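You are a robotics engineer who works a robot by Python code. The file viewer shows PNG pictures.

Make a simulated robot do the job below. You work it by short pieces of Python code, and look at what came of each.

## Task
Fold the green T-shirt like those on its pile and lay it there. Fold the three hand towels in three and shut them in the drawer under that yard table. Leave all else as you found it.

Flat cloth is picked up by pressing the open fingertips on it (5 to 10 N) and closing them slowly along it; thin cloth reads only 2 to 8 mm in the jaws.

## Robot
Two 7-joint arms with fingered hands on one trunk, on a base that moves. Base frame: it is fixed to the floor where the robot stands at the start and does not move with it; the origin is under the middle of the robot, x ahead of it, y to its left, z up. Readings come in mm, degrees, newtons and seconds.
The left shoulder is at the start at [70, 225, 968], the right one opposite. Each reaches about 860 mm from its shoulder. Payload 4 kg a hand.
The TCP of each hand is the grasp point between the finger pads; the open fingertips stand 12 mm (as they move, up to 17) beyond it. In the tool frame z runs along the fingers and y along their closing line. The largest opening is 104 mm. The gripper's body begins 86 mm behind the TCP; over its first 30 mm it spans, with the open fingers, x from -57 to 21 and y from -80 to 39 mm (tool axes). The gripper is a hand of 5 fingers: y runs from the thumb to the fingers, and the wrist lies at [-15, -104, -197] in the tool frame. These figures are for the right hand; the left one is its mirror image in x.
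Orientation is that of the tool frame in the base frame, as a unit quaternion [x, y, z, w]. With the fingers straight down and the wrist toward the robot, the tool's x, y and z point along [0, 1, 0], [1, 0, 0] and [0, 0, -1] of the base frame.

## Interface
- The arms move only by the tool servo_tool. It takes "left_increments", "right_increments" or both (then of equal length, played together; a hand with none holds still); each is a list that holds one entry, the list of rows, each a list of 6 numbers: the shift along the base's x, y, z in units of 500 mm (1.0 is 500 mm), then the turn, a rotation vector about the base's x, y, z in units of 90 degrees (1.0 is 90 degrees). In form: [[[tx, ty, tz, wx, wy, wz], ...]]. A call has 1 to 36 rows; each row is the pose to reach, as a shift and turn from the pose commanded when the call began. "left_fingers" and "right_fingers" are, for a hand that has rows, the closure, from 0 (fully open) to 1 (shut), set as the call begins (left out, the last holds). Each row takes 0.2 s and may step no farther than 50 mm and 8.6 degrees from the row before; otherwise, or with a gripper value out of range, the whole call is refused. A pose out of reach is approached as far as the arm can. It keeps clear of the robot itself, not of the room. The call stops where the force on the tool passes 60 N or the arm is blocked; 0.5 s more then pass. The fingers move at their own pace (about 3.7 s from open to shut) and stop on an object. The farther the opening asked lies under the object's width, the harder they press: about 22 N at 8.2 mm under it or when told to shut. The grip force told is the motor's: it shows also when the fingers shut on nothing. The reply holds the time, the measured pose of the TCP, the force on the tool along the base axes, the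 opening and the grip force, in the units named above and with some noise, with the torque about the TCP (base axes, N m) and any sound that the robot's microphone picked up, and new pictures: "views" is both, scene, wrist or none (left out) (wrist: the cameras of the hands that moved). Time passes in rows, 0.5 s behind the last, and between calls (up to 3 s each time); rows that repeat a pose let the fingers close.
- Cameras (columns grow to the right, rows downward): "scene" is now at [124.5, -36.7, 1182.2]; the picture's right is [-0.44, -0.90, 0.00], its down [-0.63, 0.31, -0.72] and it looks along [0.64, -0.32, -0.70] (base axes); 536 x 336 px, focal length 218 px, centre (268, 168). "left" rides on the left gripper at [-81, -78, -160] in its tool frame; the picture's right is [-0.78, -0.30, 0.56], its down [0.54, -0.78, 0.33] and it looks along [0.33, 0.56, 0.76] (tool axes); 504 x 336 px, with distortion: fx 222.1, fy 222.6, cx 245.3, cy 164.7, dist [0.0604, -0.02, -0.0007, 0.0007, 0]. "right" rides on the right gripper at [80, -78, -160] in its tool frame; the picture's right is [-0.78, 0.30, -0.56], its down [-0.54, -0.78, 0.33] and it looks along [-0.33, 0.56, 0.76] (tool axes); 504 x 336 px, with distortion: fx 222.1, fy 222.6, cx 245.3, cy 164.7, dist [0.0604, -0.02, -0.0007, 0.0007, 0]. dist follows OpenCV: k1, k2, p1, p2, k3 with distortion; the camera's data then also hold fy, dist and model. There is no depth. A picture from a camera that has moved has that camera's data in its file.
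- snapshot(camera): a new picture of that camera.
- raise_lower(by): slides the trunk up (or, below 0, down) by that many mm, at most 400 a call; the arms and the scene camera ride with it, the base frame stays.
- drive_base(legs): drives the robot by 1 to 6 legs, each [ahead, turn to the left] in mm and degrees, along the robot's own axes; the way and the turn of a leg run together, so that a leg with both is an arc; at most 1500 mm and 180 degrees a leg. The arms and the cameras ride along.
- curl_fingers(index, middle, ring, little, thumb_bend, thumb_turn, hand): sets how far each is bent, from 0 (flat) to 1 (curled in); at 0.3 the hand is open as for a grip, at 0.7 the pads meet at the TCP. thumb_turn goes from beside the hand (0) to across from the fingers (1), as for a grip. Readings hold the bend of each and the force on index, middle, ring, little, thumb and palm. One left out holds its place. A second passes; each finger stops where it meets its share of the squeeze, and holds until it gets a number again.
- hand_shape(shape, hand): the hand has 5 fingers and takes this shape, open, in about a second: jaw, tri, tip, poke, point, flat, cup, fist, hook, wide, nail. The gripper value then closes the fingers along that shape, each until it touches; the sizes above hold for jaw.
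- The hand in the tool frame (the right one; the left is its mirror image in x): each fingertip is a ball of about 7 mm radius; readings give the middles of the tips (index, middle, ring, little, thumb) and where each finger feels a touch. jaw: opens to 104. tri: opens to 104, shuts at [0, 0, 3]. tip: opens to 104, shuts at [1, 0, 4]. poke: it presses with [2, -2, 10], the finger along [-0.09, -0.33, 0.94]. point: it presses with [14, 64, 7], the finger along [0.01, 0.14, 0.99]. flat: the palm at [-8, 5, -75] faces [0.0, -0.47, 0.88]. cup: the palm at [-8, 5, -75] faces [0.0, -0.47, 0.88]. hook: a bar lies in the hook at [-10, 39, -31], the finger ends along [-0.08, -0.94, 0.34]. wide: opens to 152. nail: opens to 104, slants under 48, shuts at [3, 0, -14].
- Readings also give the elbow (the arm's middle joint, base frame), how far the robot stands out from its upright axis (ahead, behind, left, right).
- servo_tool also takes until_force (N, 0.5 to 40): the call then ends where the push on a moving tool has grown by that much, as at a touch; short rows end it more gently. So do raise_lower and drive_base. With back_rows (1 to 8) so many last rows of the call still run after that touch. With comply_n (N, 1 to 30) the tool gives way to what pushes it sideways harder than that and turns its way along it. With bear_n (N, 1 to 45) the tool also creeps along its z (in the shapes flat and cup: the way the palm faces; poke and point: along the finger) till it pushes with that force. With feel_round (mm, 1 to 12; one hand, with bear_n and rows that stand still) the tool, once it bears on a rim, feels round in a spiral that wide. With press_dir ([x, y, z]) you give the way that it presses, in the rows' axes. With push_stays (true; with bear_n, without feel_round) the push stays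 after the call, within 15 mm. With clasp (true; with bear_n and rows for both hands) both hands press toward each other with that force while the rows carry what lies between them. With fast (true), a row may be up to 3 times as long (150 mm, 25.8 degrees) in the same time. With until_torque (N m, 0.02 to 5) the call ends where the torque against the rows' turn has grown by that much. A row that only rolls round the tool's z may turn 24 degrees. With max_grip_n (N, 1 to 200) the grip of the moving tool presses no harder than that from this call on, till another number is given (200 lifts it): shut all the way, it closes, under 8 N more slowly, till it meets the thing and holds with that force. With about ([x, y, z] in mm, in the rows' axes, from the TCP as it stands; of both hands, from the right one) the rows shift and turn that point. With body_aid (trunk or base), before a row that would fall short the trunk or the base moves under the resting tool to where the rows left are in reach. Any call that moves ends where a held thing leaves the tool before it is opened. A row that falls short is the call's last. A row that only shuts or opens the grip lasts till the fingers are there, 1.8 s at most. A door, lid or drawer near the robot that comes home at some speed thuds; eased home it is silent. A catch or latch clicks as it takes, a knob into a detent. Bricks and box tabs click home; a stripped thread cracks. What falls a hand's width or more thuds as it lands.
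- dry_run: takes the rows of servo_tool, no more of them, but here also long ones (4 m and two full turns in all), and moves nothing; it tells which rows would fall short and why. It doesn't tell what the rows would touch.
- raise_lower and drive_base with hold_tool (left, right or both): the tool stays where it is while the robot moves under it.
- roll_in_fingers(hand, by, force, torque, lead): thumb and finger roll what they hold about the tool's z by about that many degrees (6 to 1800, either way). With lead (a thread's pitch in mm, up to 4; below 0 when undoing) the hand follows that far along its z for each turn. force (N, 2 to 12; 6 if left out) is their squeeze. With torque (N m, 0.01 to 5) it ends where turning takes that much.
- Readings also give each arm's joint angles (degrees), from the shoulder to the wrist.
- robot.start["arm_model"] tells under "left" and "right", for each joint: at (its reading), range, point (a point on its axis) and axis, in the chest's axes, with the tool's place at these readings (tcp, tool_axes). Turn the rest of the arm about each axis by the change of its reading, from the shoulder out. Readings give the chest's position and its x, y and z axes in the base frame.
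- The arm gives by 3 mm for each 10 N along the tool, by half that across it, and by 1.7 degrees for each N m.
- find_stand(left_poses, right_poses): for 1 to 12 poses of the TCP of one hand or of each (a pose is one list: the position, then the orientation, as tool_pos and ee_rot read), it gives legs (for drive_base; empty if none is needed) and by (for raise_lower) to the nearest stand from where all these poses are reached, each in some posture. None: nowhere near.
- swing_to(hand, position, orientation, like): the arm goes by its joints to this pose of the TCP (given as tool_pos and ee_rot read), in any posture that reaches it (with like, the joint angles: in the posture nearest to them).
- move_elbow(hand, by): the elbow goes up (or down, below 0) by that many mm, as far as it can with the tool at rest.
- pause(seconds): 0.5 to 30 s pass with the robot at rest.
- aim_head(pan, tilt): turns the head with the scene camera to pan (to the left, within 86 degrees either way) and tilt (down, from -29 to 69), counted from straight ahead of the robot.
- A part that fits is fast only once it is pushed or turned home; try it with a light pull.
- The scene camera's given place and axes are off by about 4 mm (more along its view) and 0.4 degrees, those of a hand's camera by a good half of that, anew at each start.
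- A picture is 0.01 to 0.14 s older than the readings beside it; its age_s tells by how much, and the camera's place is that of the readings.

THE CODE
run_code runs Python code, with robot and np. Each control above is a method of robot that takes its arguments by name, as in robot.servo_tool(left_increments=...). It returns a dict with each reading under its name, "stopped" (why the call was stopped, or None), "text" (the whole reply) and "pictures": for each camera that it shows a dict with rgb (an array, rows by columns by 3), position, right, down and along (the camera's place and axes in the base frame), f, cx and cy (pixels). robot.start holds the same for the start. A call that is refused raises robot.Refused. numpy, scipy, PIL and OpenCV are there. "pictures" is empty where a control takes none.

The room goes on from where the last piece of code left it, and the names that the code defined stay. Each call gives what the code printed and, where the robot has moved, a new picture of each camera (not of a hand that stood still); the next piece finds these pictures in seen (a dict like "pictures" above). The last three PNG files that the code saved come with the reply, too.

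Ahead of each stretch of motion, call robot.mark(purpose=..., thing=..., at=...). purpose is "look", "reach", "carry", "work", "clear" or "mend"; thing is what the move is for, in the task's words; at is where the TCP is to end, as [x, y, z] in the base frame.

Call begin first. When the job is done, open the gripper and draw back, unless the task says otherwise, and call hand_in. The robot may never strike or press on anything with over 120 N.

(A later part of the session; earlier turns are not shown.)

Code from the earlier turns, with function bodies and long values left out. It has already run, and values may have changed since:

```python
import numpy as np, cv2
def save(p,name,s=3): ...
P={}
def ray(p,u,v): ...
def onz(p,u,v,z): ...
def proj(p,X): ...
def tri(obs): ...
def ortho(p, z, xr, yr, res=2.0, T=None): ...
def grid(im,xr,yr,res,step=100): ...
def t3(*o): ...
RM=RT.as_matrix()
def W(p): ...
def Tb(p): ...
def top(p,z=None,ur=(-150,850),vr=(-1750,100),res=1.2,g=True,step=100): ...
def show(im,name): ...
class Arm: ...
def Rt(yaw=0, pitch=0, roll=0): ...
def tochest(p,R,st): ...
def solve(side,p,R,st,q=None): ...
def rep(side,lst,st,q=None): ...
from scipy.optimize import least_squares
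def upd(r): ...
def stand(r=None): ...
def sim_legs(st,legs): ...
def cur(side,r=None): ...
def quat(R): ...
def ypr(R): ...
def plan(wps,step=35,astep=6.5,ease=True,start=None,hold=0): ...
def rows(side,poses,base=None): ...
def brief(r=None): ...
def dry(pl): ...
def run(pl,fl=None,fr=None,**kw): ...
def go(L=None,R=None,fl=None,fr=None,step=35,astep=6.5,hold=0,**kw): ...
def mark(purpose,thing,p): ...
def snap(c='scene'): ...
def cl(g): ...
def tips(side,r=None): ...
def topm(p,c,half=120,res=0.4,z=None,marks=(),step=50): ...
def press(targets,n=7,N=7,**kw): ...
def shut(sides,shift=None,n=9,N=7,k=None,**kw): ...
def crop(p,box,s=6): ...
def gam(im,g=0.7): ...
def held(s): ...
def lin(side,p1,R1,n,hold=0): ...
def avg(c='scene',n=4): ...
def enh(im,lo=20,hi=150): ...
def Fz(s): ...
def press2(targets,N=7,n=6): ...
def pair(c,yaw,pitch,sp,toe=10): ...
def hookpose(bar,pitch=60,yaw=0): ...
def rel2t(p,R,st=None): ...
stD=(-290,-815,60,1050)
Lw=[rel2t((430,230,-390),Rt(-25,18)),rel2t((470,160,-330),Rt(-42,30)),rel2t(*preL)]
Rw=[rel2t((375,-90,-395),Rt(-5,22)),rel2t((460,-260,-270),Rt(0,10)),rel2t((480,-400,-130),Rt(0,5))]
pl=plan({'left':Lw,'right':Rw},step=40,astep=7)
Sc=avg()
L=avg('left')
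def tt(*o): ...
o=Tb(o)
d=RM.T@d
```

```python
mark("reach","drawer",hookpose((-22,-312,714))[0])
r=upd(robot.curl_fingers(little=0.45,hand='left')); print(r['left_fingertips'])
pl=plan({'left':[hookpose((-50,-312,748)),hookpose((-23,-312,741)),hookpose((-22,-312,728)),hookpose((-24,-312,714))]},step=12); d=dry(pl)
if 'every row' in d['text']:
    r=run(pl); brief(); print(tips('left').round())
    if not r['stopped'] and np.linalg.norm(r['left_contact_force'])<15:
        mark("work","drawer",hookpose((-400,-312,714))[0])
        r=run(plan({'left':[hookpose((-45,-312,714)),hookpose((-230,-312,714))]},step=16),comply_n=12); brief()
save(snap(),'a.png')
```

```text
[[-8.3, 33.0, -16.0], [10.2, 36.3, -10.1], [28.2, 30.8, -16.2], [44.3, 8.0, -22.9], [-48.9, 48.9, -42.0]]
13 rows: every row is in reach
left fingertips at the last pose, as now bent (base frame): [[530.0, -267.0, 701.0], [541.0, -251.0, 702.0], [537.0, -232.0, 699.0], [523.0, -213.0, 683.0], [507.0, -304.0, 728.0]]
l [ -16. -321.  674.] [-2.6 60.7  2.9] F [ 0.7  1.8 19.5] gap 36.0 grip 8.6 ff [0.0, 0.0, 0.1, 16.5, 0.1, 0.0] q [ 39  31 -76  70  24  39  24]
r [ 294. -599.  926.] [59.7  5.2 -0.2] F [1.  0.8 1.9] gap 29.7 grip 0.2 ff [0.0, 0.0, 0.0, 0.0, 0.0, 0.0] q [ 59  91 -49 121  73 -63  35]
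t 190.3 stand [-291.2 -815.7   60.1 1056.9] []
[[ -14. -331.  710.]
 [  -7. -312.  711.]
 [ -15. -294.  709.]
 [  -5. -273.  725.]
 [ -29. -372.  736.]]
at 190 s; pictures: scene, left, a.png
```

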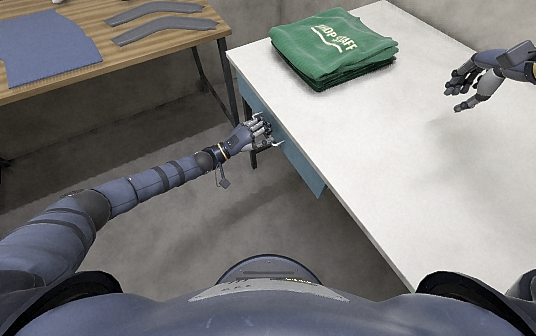

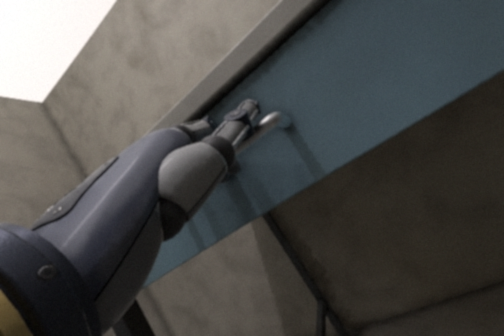

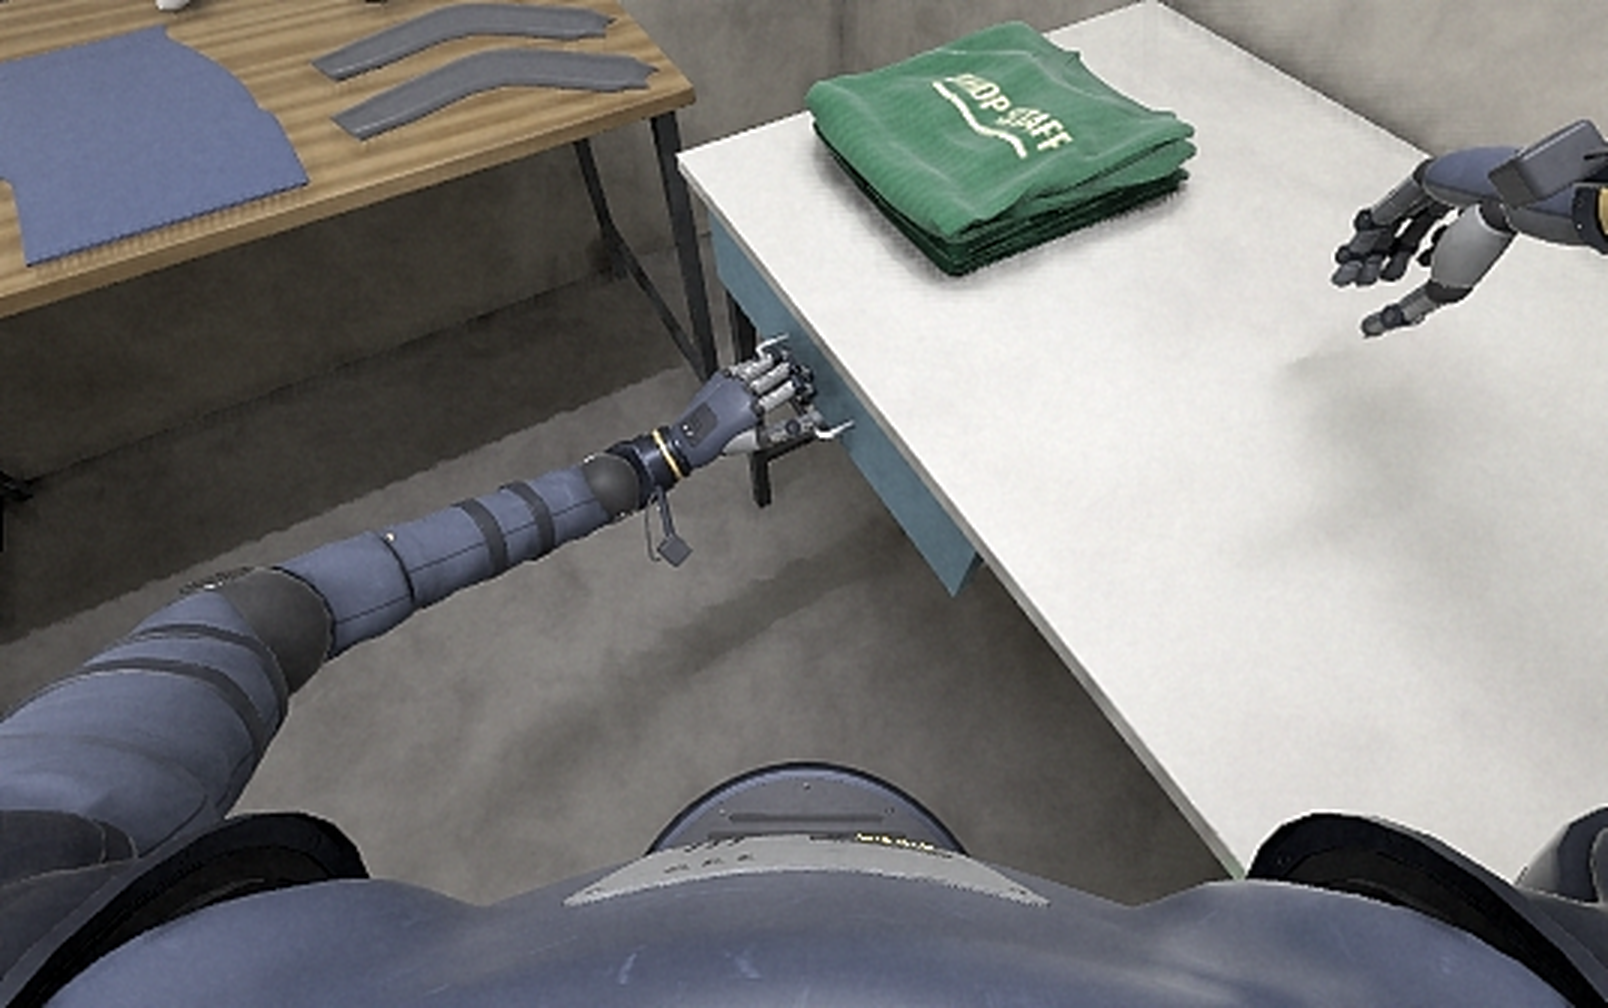

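```python
mark("work","drawer",hookpose((-400,-312,714))[0])
p0,R0=cur('left'); R1=Rt(0,60)
pl={'left':[(p0+np.array([-d,0,0]),R0) for d in (1,3,6,10,16,25,37,52,68,85,102,119,136,153,170,185,195,200)]}
r=run(pl,fl=1,comply_n=10); brief(); print(tips('left').round()); print(r['text'][:300])
save(snap(),'a.png')
```

```text
l [-210. -324.  673.] [-2.5 55.4  0.7] F [13.   0.2  1.1] gap 15.6 grip 22.1 ff [6.5, 8.7, 1.8, 5.4, 3.5, 0.0] q [ 31  59 -77  87  21  48  28]
r [ 296. -598.  925.] [59.7  5.  -0.2] F [0.9 0.4 0.7] gap 29.7 grip 0.1 ff [0.0, 0.0, 0.0, 0.0, 0.0, 0.1] q [ 59  91 -49 121  73 -63  35]
t 194.4 stand [-291.1 -815.6   60.1 1056.8] []
[[-240. -331.  701.]
 [-246. -314.  708.]
 [-241. -296.  699.]
 [-227. -278.  707.]
 [-218. -373.  737.]]
time_s: 194.4
left_tool_pos: [340.3, -219.9, 673.3]
left_ee_rot: [0.7, 0.543, 0.288, 0.365]
left_contact_force: [12.7, -2.6, 1.1]
left_torque: [0.1, 0.68, -0.77]
left_finger_gap: 15.6
left_gripper_force: 22.1
left_shape: hook
left_bend: [0.87, 0.93, 0.84, 0.72, 0.75, 0.13]
left_finger forces: [6.5,
at 194 s; pictures: scene, left, a.png
```

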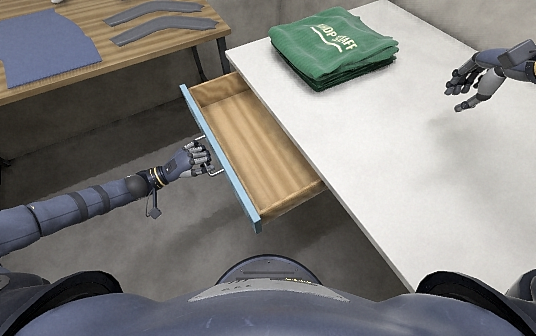

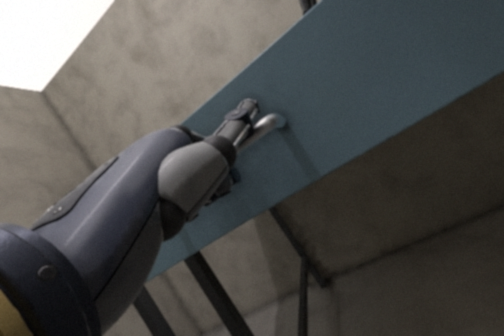

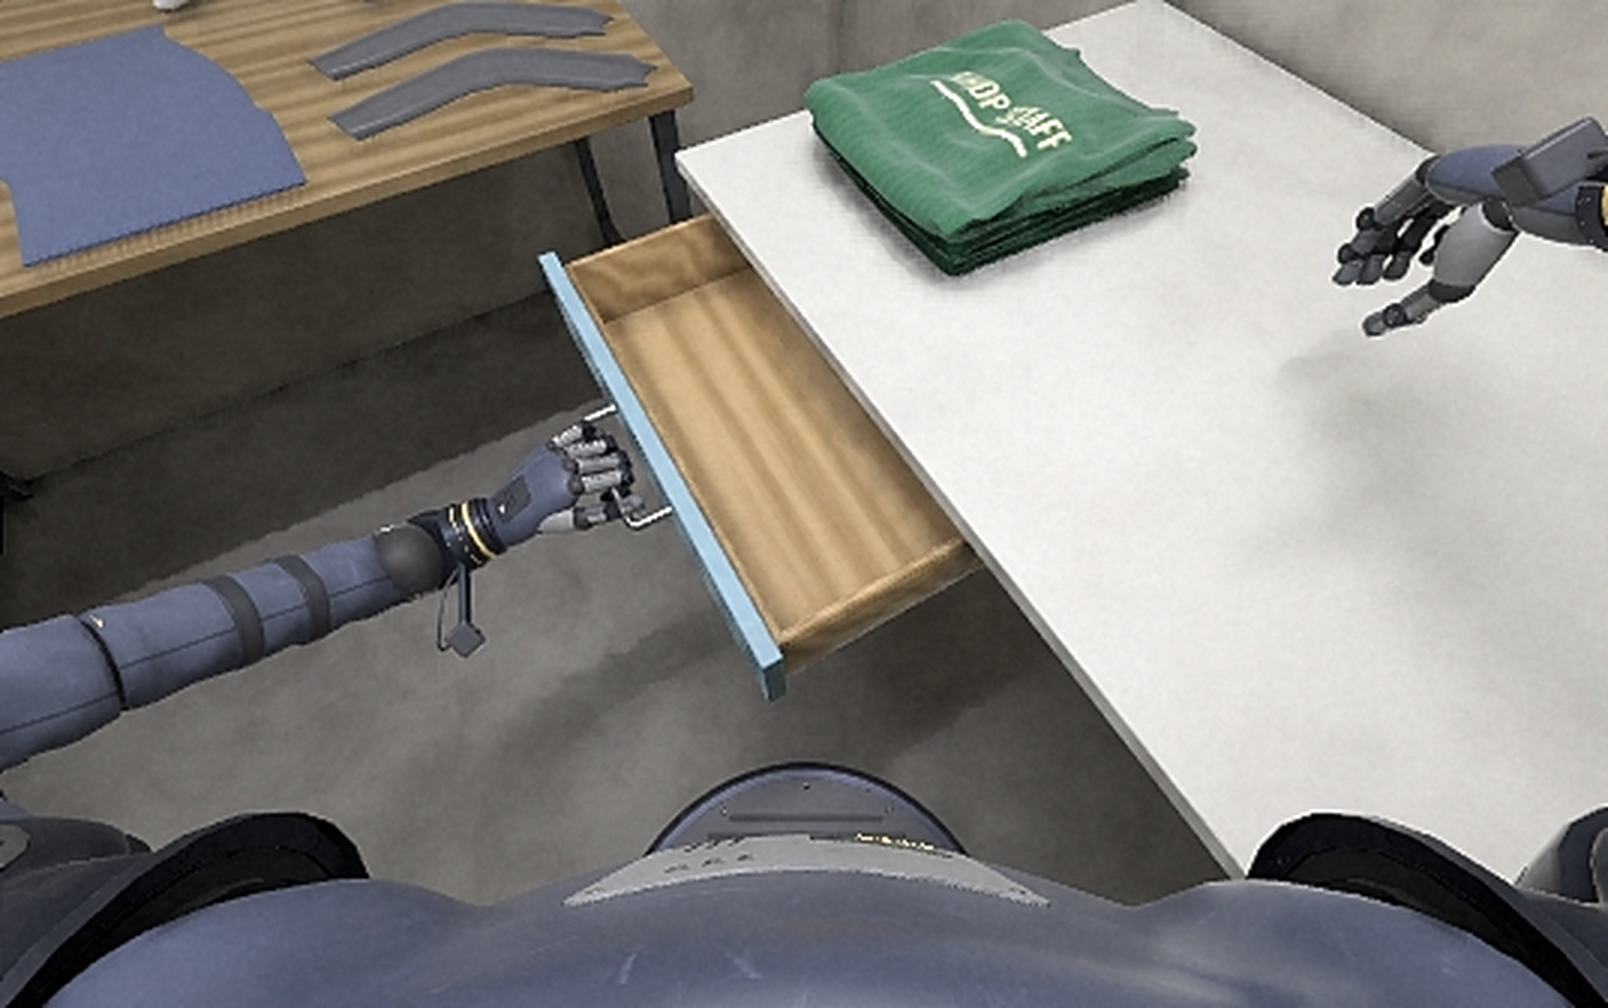

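```python
p0,R0=cur('left')
pl={'left':[(p0+np.array([-d,0,0]),R0) for d in np.arange(10,201,10)]}
r=run(pl,comply_n=10,until_force=14); brief(); print(r['text'][:200])
Sc=avg(); save(Sc,'a.png'); P['d2']=Sc
```

```text
l [-408. -325.  673.] [-6.2 45.5  0.2] F [18.  -2.2 -0.8] gap 4.8 grip 21.7 ff [12.1, 6.0, 6.0, 2.2, 2.0, 0.0] q [ 26  79 -80  83  14  67  34]
r [ 297. -599.  924.] [59.7  5.  -0.2] F [0.9 0.3 1.1] gap 29.7 grip 0.1 ff [0.0, 0.0, 0.0, 0.0, 0.1, 0.0] q [ 59  91 -49 121  73 -63  35]
t 202.9 stand [-291.1 -815.6   60.1 1056.8] []
time_s: 202.9
left_tool_pos: [146.6, -178.3, 672.7]
left_ee_rot: [0.748, 0.539, 0.227, 0.313]
left_contact_force: [17.1, -6.0, -0.8]
left_torque: [0.15, 0.58, -0.74]
left_finger_gap: 4.8
left_gripper_
at 203 s; pictures: scene, left, a.png
```

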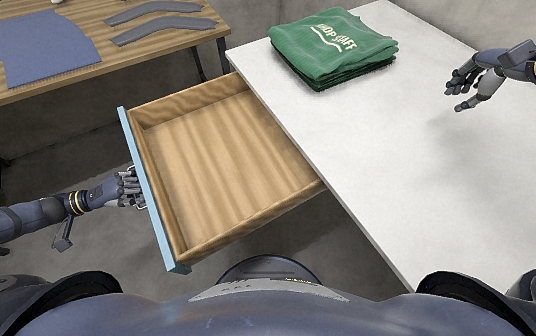

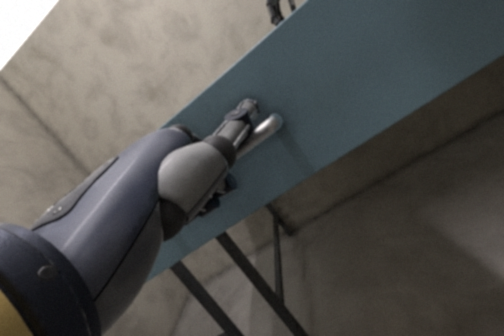

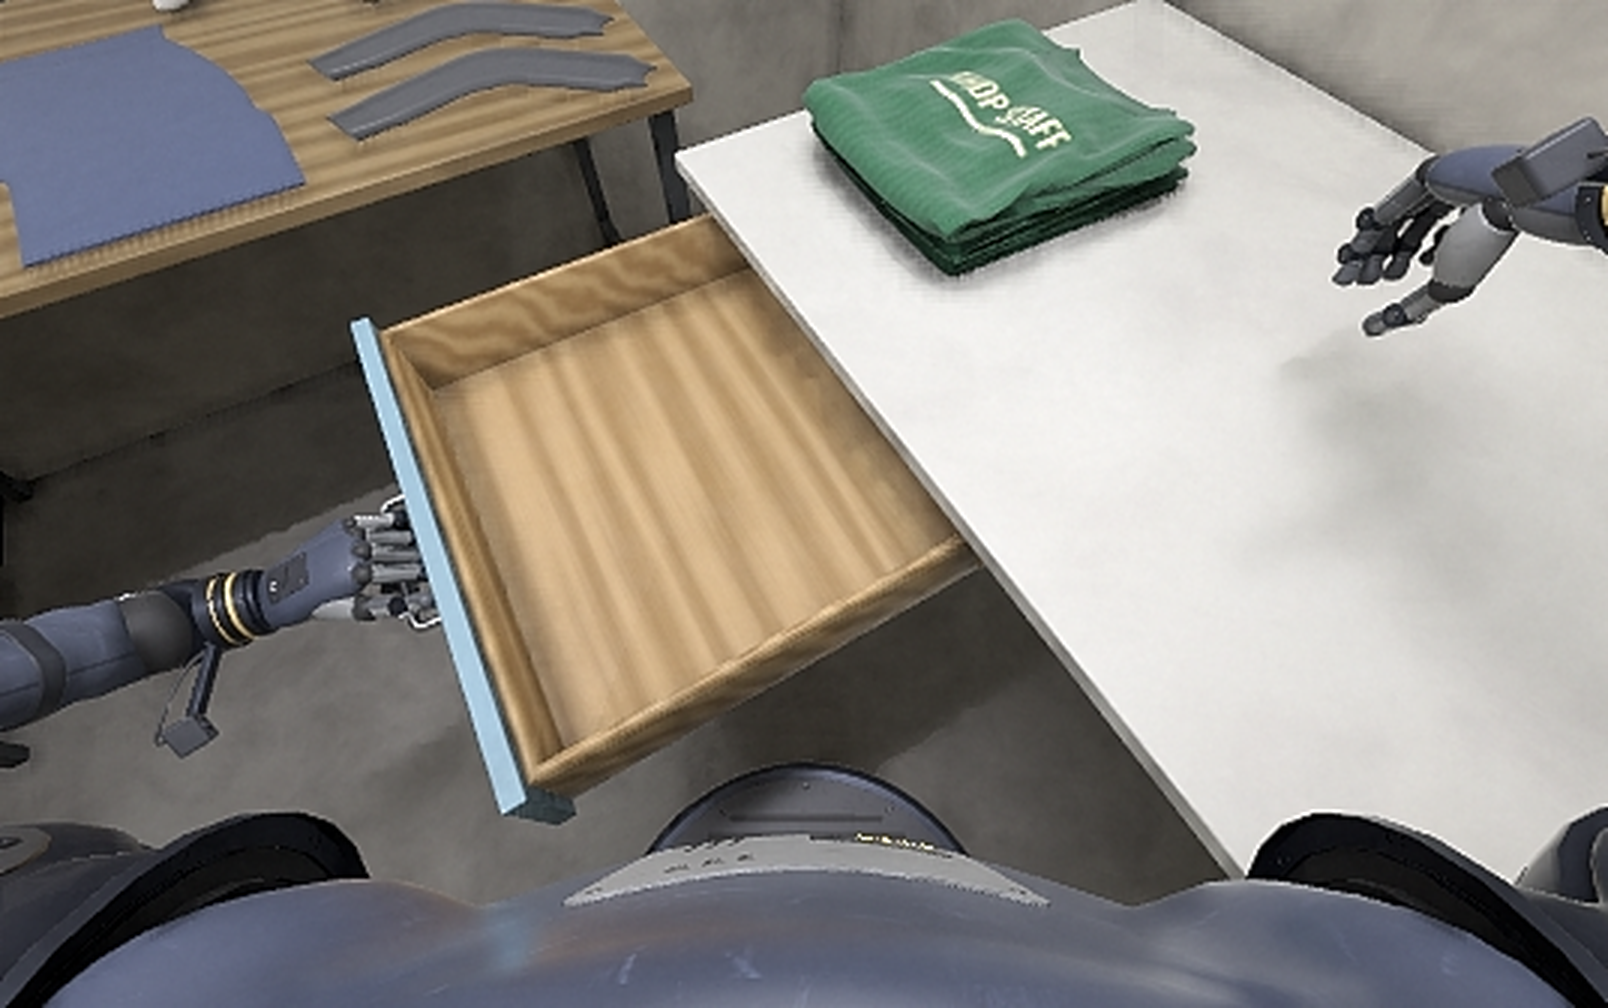

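```python
p0,R0=cur('left'); print(tips('left').round())
for nm,(u,v,z) in dict(frontL=(352,323,769),frontR=(500,810,769),sideL0=(385,332,762),sideL1=(708,214,762),sideR0=(535,778,762),sideR1=(962,540,762),floorFL=(437,390,672),floorBL=(750,266,672)).items():
    print(nm,Tb(onz(Sc,u/3,v/3,z)).round())
mark("clear","drawer",p0+[-40,0,90])
r=run({'left':[(p0+np.array([1,0,0])*min(i+1,3),R0) for i in range(7)]},fl=0); brief(); print(tips('left').round())
```

```text
[[-443. -329.  714.]
 [-446. -311.  715.]
 [-446. -294.  715.]
 [-436. -277.  706.]
 [-409. -374.  737.]]
frontL [-384.  -60.  769.]
frontR [-388. -576.  769.]
sideL0 [-359.  -81.  762.]
sideL1 [  6. -78. 762.]
sideR0 [-363. -566.  762.]
sideR1 [   6. -566.  762.]
floorFL [-352.  -86.  672.]
floorBL [ 52. -82. 672.]
l [-420. -322.  670.] [-5.5 46.7 -0.1] F [-11.8   2.6  -5.7] gap 39.6 grip 0.0 ff [0.0, 18.9, 0.0, 5.5, 0.1, 0.0] q [ 26  79 -80  81  15  70  34]
r [ 293. -598.  926.] [59.7  5.1 -0.4] F [0.7 0.4 1.2] gap 29.7 grip 0.1 ff [0.0, 0.0, 0.0, 0.0, 0.1, 0.0] q [ 59  91 -49 121  73 -63  35]
t 204.8 stand [-291.1 -815.6   60.1 1056.8] []
[[-412. -331.  706.]
 [-404. -314.  703.]
 [-408. -294.  704.]
 [-423. -274.  707.]
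 [-422. -371.  735.]]
at 205 s; pictures: scene, right, left
```

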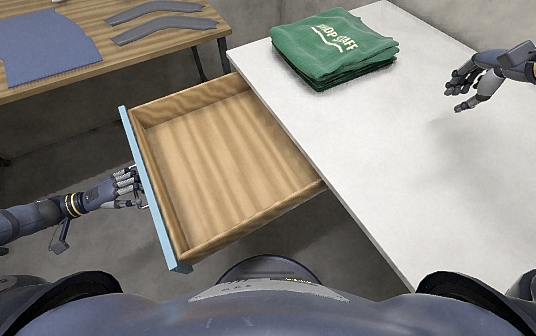

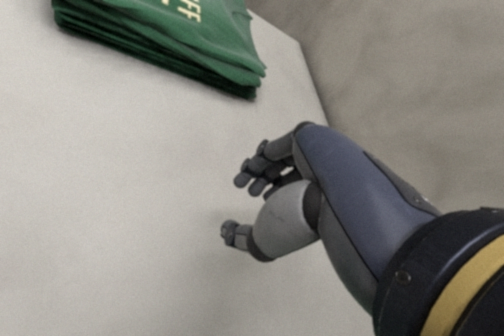

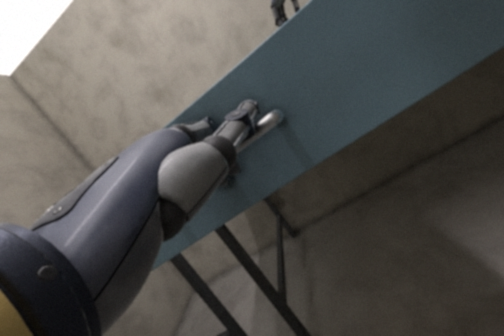

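```python
bar=np.array([-425,-312,716.]); p0,R0=cur('left'); hb=R0.T@(bar-p0); print(hb)
def about(b,R): return (np.array(b)-R@hb,R)
w=[about(bar+[-3,0,2],Rt(-3,62)),about(bar+[-2,0,14],Rt(-1,72)),about(bar+[-3,0,40],Rt(0,72)),about(bar+[-50,0,70],Rt(0,60))]
pl=plan({'left':w},step=12,astep=6); d=dry(pl)
if 'every row' in d['text']:
    r=run(pl); brief(); print(tips('left').round())
Sc=avg(); P['d3']=Sc
```

```text
[  9.40618615  29.527535   -35.32643792]
14 rows: every row is in reach
left fingertips at the last pose, as now bent (base frame): [[104.0, -174.0, 782.0], [114.0, -158.0, 781.0], [112.0, -138.0, 781.0], [100.0, -117.0, 781.0], [82.0, -212.0, 810.0]]
l [-452. -321.  746.] [-0.5 59.4  0.7] F [-2.6  0.2  1.7] gap 39.6 grip 0.0 ff [0.0, 0.0, 0.0, 0.0, 0.1, 0.0] q [ 18  86 -76  84  28  82  28]
r [ 294. -598.  925.] [59.7  5.1 -0.4] F [0.7 1.1 0.3] gap 29.7 grip 0.1 ff [0.0, 0.0, 0.1, 0.0, 0.0, 0.0] q [ 59  91 -49 121  73 -63  35]
t 208.1 stand [-291.1 -815.6   60.1 1056.8] []
[[-450. -329.  783.]
 [-443. -312.  784.]
 [-450. -293.  782.]
 [-468. -275.  779.]
 [-464. -371.  809.]]
at 208 s; pictures: scene, left
```

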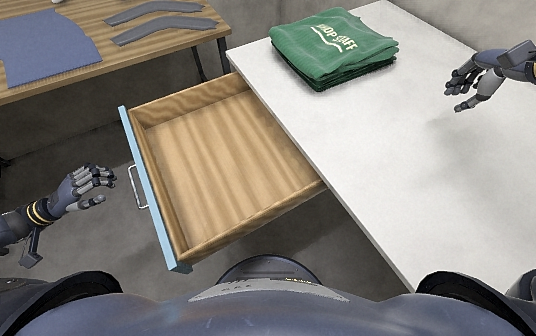

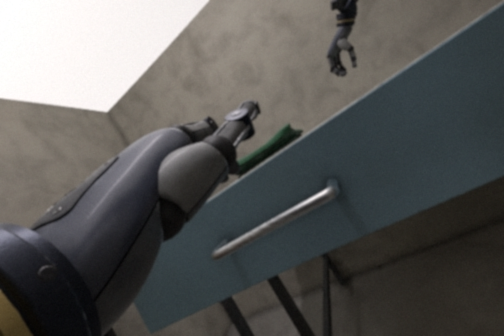

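```python
mark("reach","orange hand towel",(110,-1150,830))
r=upd(robot.raise_lower(by=225))
r=upd(robot.hand_shape(shape='jaw',hand='left'))
p,R=rel2t((470,390,-170),Rt(0,5))
q,e,a,pts=solve('left',p,R,stand()); print(np.degrees(q).round(),e)
r=upd(robot.swing_to(hand='left',position=W(p).tolist(),orientation=quat(R),like=np.degrees(q).round().tolist())); brief()
st=stand()
f=lambda x:[[x[0],x[1]],[x[2],-st[2]-x[1]]]
x=least_squares(lambda x:np.r_[sim_legs(st,f(x))[:2]-np.array([-262,-975]),(x[1]-5)*0.01],[-250,0,180]).x
legs=[[round(float(a),1),round(float(b),1)] for a,b in f(x)]; print(legs)
r=upd(robot.drive_base(legs=legs)); brief(); print(r['stands out'])
r=upd(robot.aim_head(pan=-20,tilt=55))
Sc=avg(); P['t0']=Sc; save(Sc,'a.png'); R_=avg('right'); P['tR0']=R_; save(R_,'b.png')
```

```text
[ -4.  79.  14. 125.  64. -69.  34.] 3.314512409159136e-13
l [-395. -214. 1112.] [60.1  5.  -0. ] F [0.7 0.4 1.3] gap 100.8 grip 0.1 ff [0.0, 0.1, 0.0, 0.0, 0.1, 0.1] q [ -3  78  14 125  64 -70  34]
r [ 295. -598. 1150.] [59.7  5.1 -0.2] F [0.1 1.7 0. ] gap 29.7 grip 0.1 ff [0.1, 0.0, 0.0, 0.0, 0.1, 0.0] q [ 59  91 -49 121  73 -63  35]
t 216.1 stand [-291.1 -815.6   60.1 1281.4] []
[[-299.6, 5.0], [209.2, -65.1]]
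l [ 213. -591. 1111.] [-0.8  5.1  0.1] F [1.1 1.6 2. ] gap 100.8 grip 0.0 ff [0.1, 0.0, 0.0, 0.0, 0.1, 0.1] q [ -3  78  14 125  63 -70  34]
r [  212. -1381.  1150.] [-1.3  5.1 -0.2] F [0.6 0.5 0.8] gap 29.7 grip 0.0 ff [0.0, 0.0, 0.0, 0.0, 0.0, 0.0] q [ 59  91 -49 121  73 -63  35]
t 221.4 stand [-2.6280e+02 -9.7190e+02 -1.0000e+00  1.2814e+03] []
[540.0, 270.0, 620.0, 620.0]
at 223 s; pictures: scene, right, left, a.png, b.png
```

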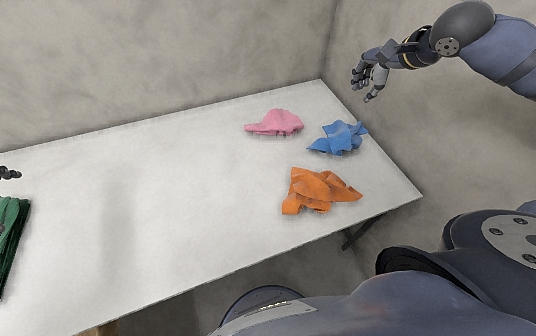

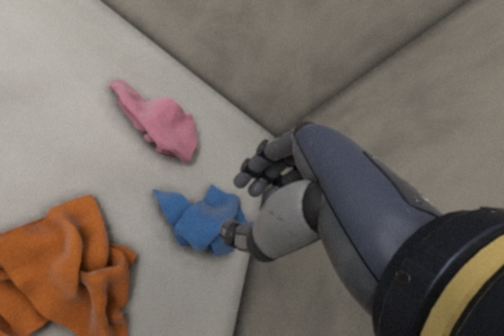

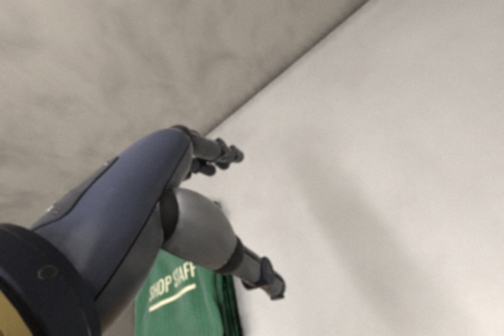

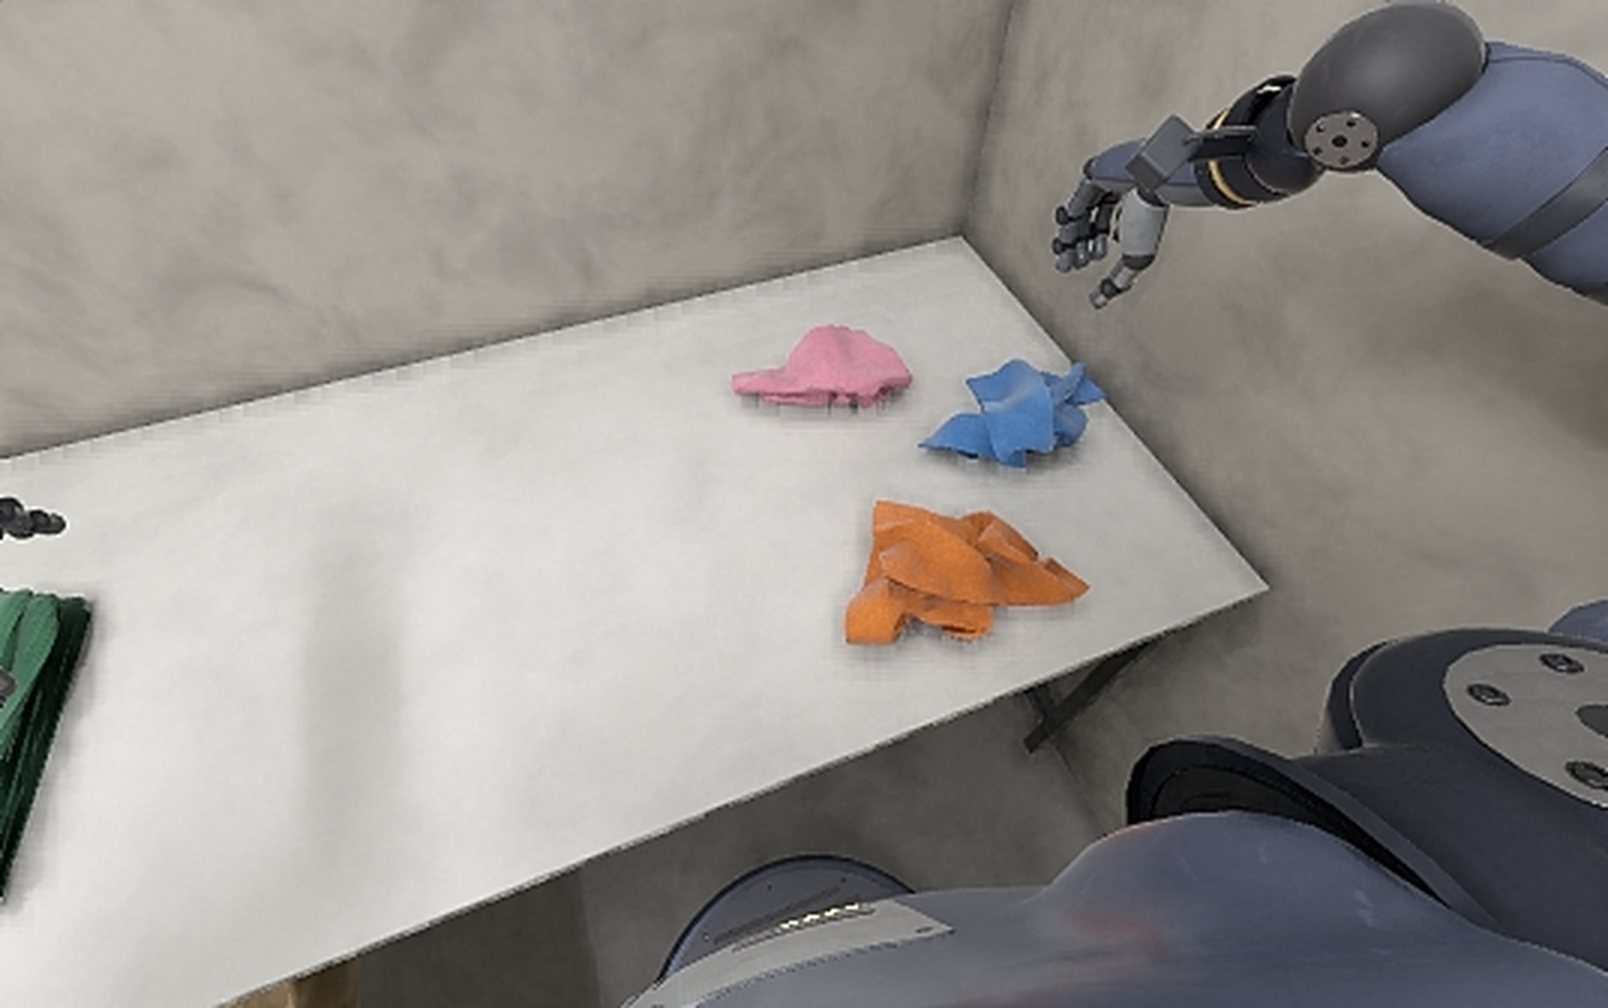

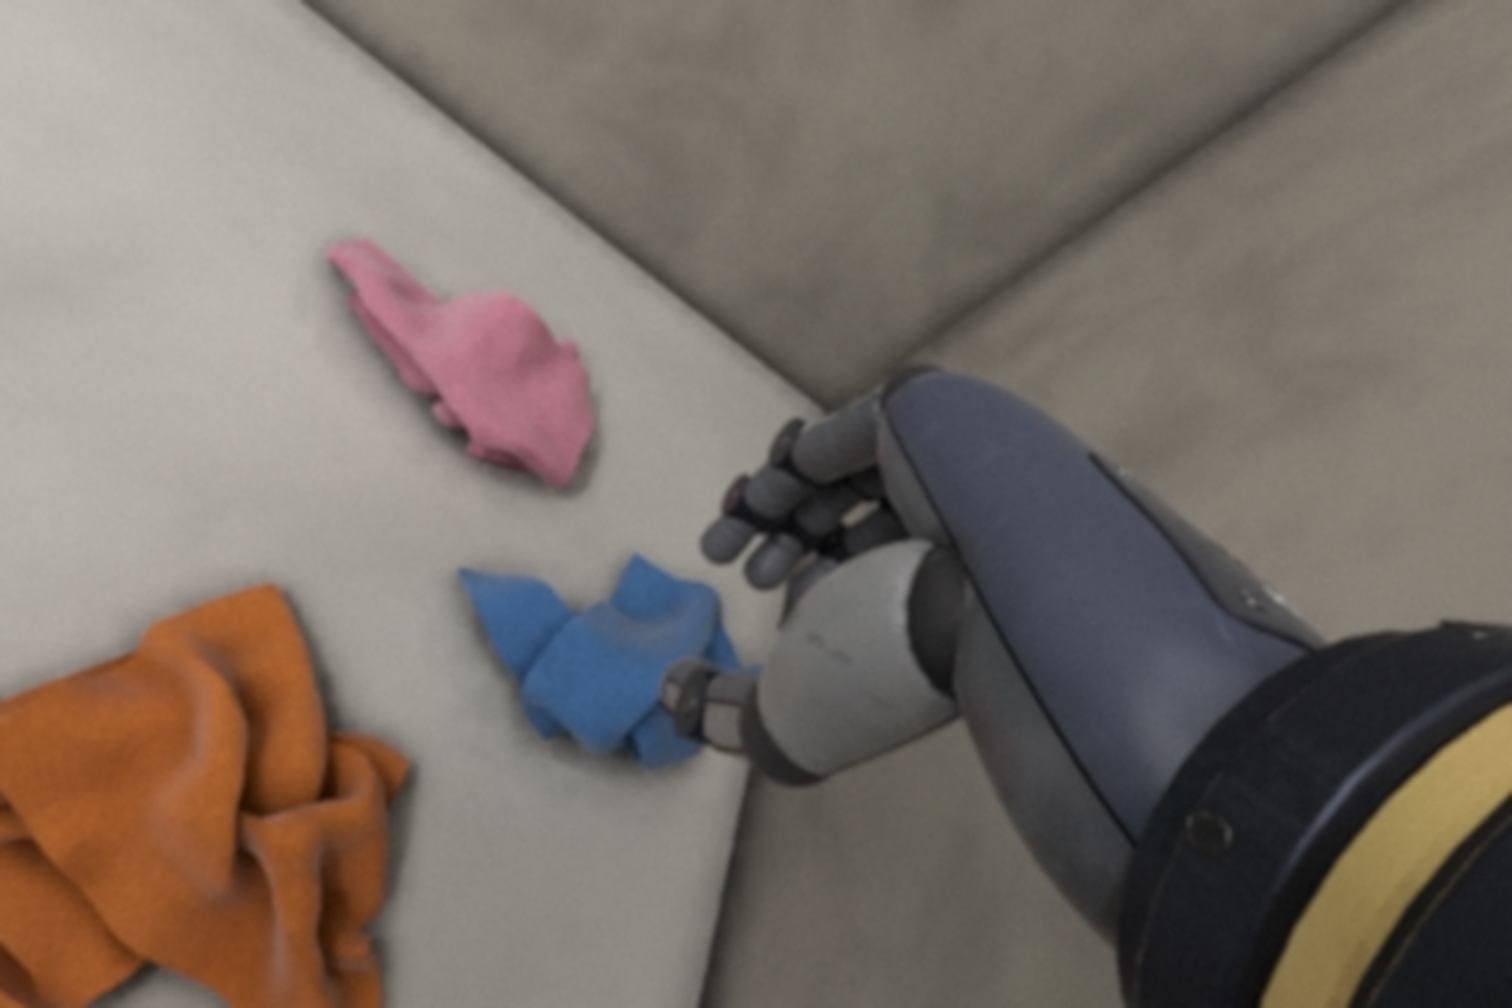

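```python
Sc=avg('scene',8); P['t0']=Sc
def sharp(im,a=1.0,s=5): return cv2.addWeighted(im,1+a,cv2.GaussianBlur(im,(0,0),s),-a,0)
def lum(im,lo=None,hi=None):
    g=im.astype(float).mean(2); lo=np.percentile(g,1) if lo is None else lo; hi=np.percentile(g,55) if hi is None else hi
    return np.repeat(np.clip((g-lo)*255/(hi-lo),0,255).astype(np.uint8)[...,None],3,2)
a=crop(Sc,(272,155,372,225),8); b=crop(P['s2'],(360,148,470,218),8)
show(np.vstack([np.hstack([a,b]),np.hstack([enh(a,30,200)[...,[0,0,0]],enh(b,30,200)[...,[0,0,0]]])]),'a.png')
show(np.hstack([top(p,812,(20,330),(-1480,-1100),0.5,step=50) for p in (Sc,P['tR0'])]),'b.png')
```

```text
at 223 s; pictures: a.png, b.png
```

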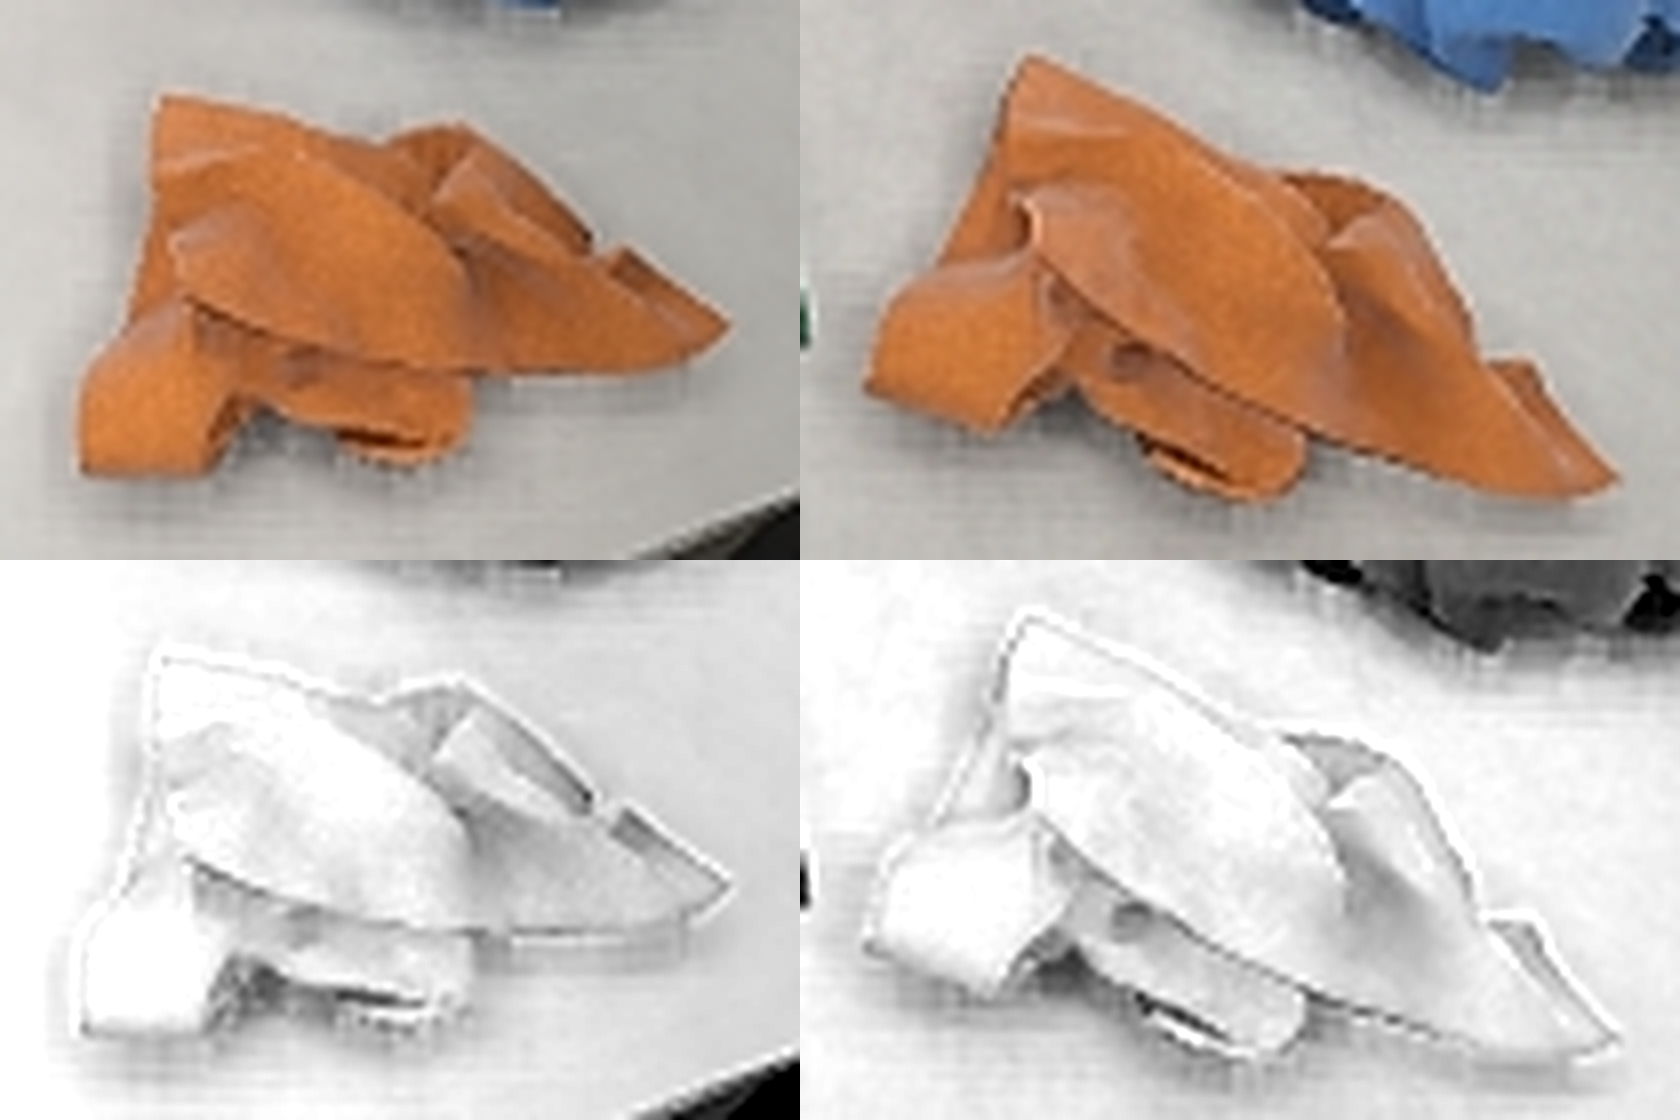

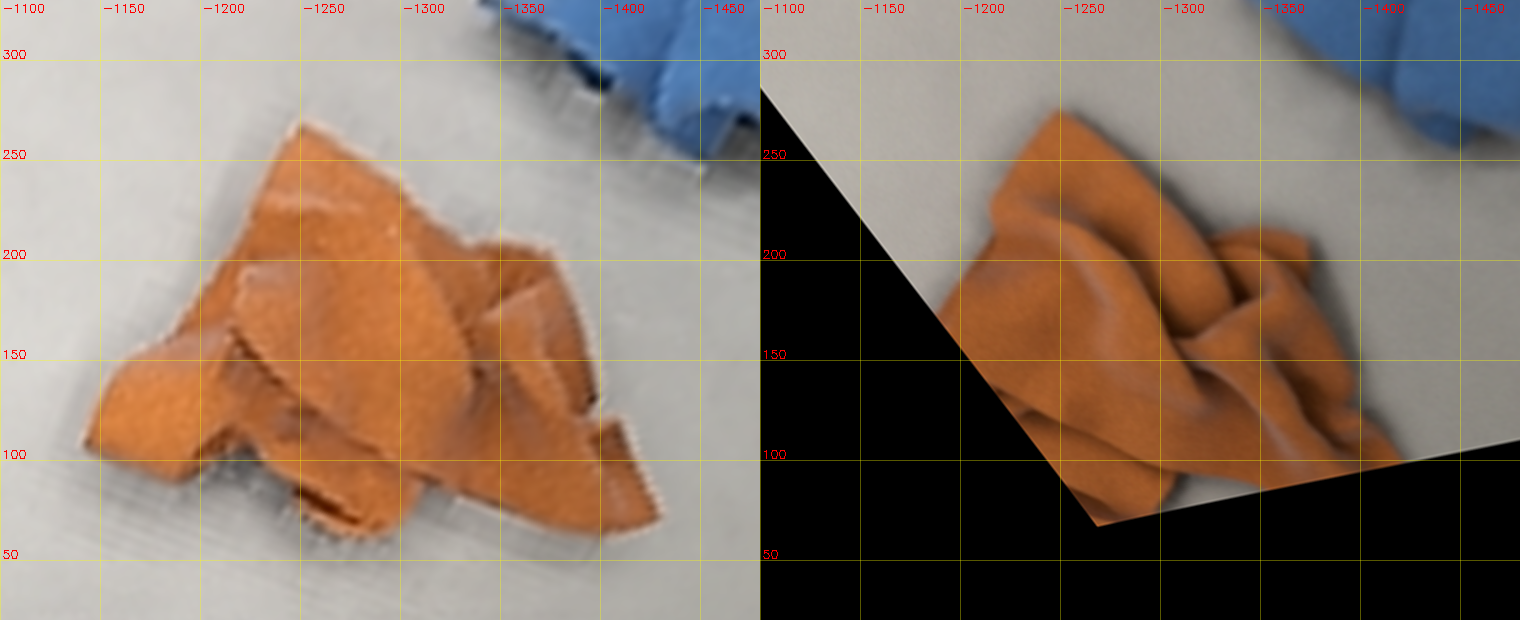

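```python
mark("reach","orange hand towel",(82,-1412,816))
pl=plan({'right':[((120,-1410,1000),Rt(25,0)),((85,-1412,900),Rt(50,0))]}); d=dry(pl)
if 'every row' in d['text']:
    r=run(pl,fr=cl(42)); brief(); print(Tb(r['right_elbow']))
    R_=avg('right',6); P['oR1']=R_; save(R_,'a.png'); show(top(R_,812,(0,330),(-1500,-1100),0.4,step=50),'b.png')
```

```text
11 rows: every row is in reach
right fingertips at the last pose, as now bent (base frame): [[411.0, -1327.0, 896.0], [421.0, -1341.0, 896.0], [432.0, -1353.0, 900.0], [442.0, -1365.0, 912.0], [379.0, -1360.0, 897.0]]
l [ 213. -591. 1111.] [-0.8  5.   0. ] F [0.9 1.3 1.9] gap 100.8 grip 0.1 ff [0.0, 0.0, 0.1, 0.0, 0.0, 0.0] q [ -3  78  14 125  63 -70  34]
r [   85. -1411.   900.] [50.   0.1  0.1] F [1.  0.9 1.1] gap 41.7 grip 0.1 ff [0.0, 0.0, 0.0, 0.0, 0.0, 0.0] q [ 51  96 -90 106 131 -30 -77]
t 225.2 stand [-2.6280e+02 -9.7190e+02 -1.0000e+00  1.2815e+03] []
[ -211.80876906 -1528.20067247  1292.        ]
at 225 s; pictures: scene, right, a.png, b.png
```

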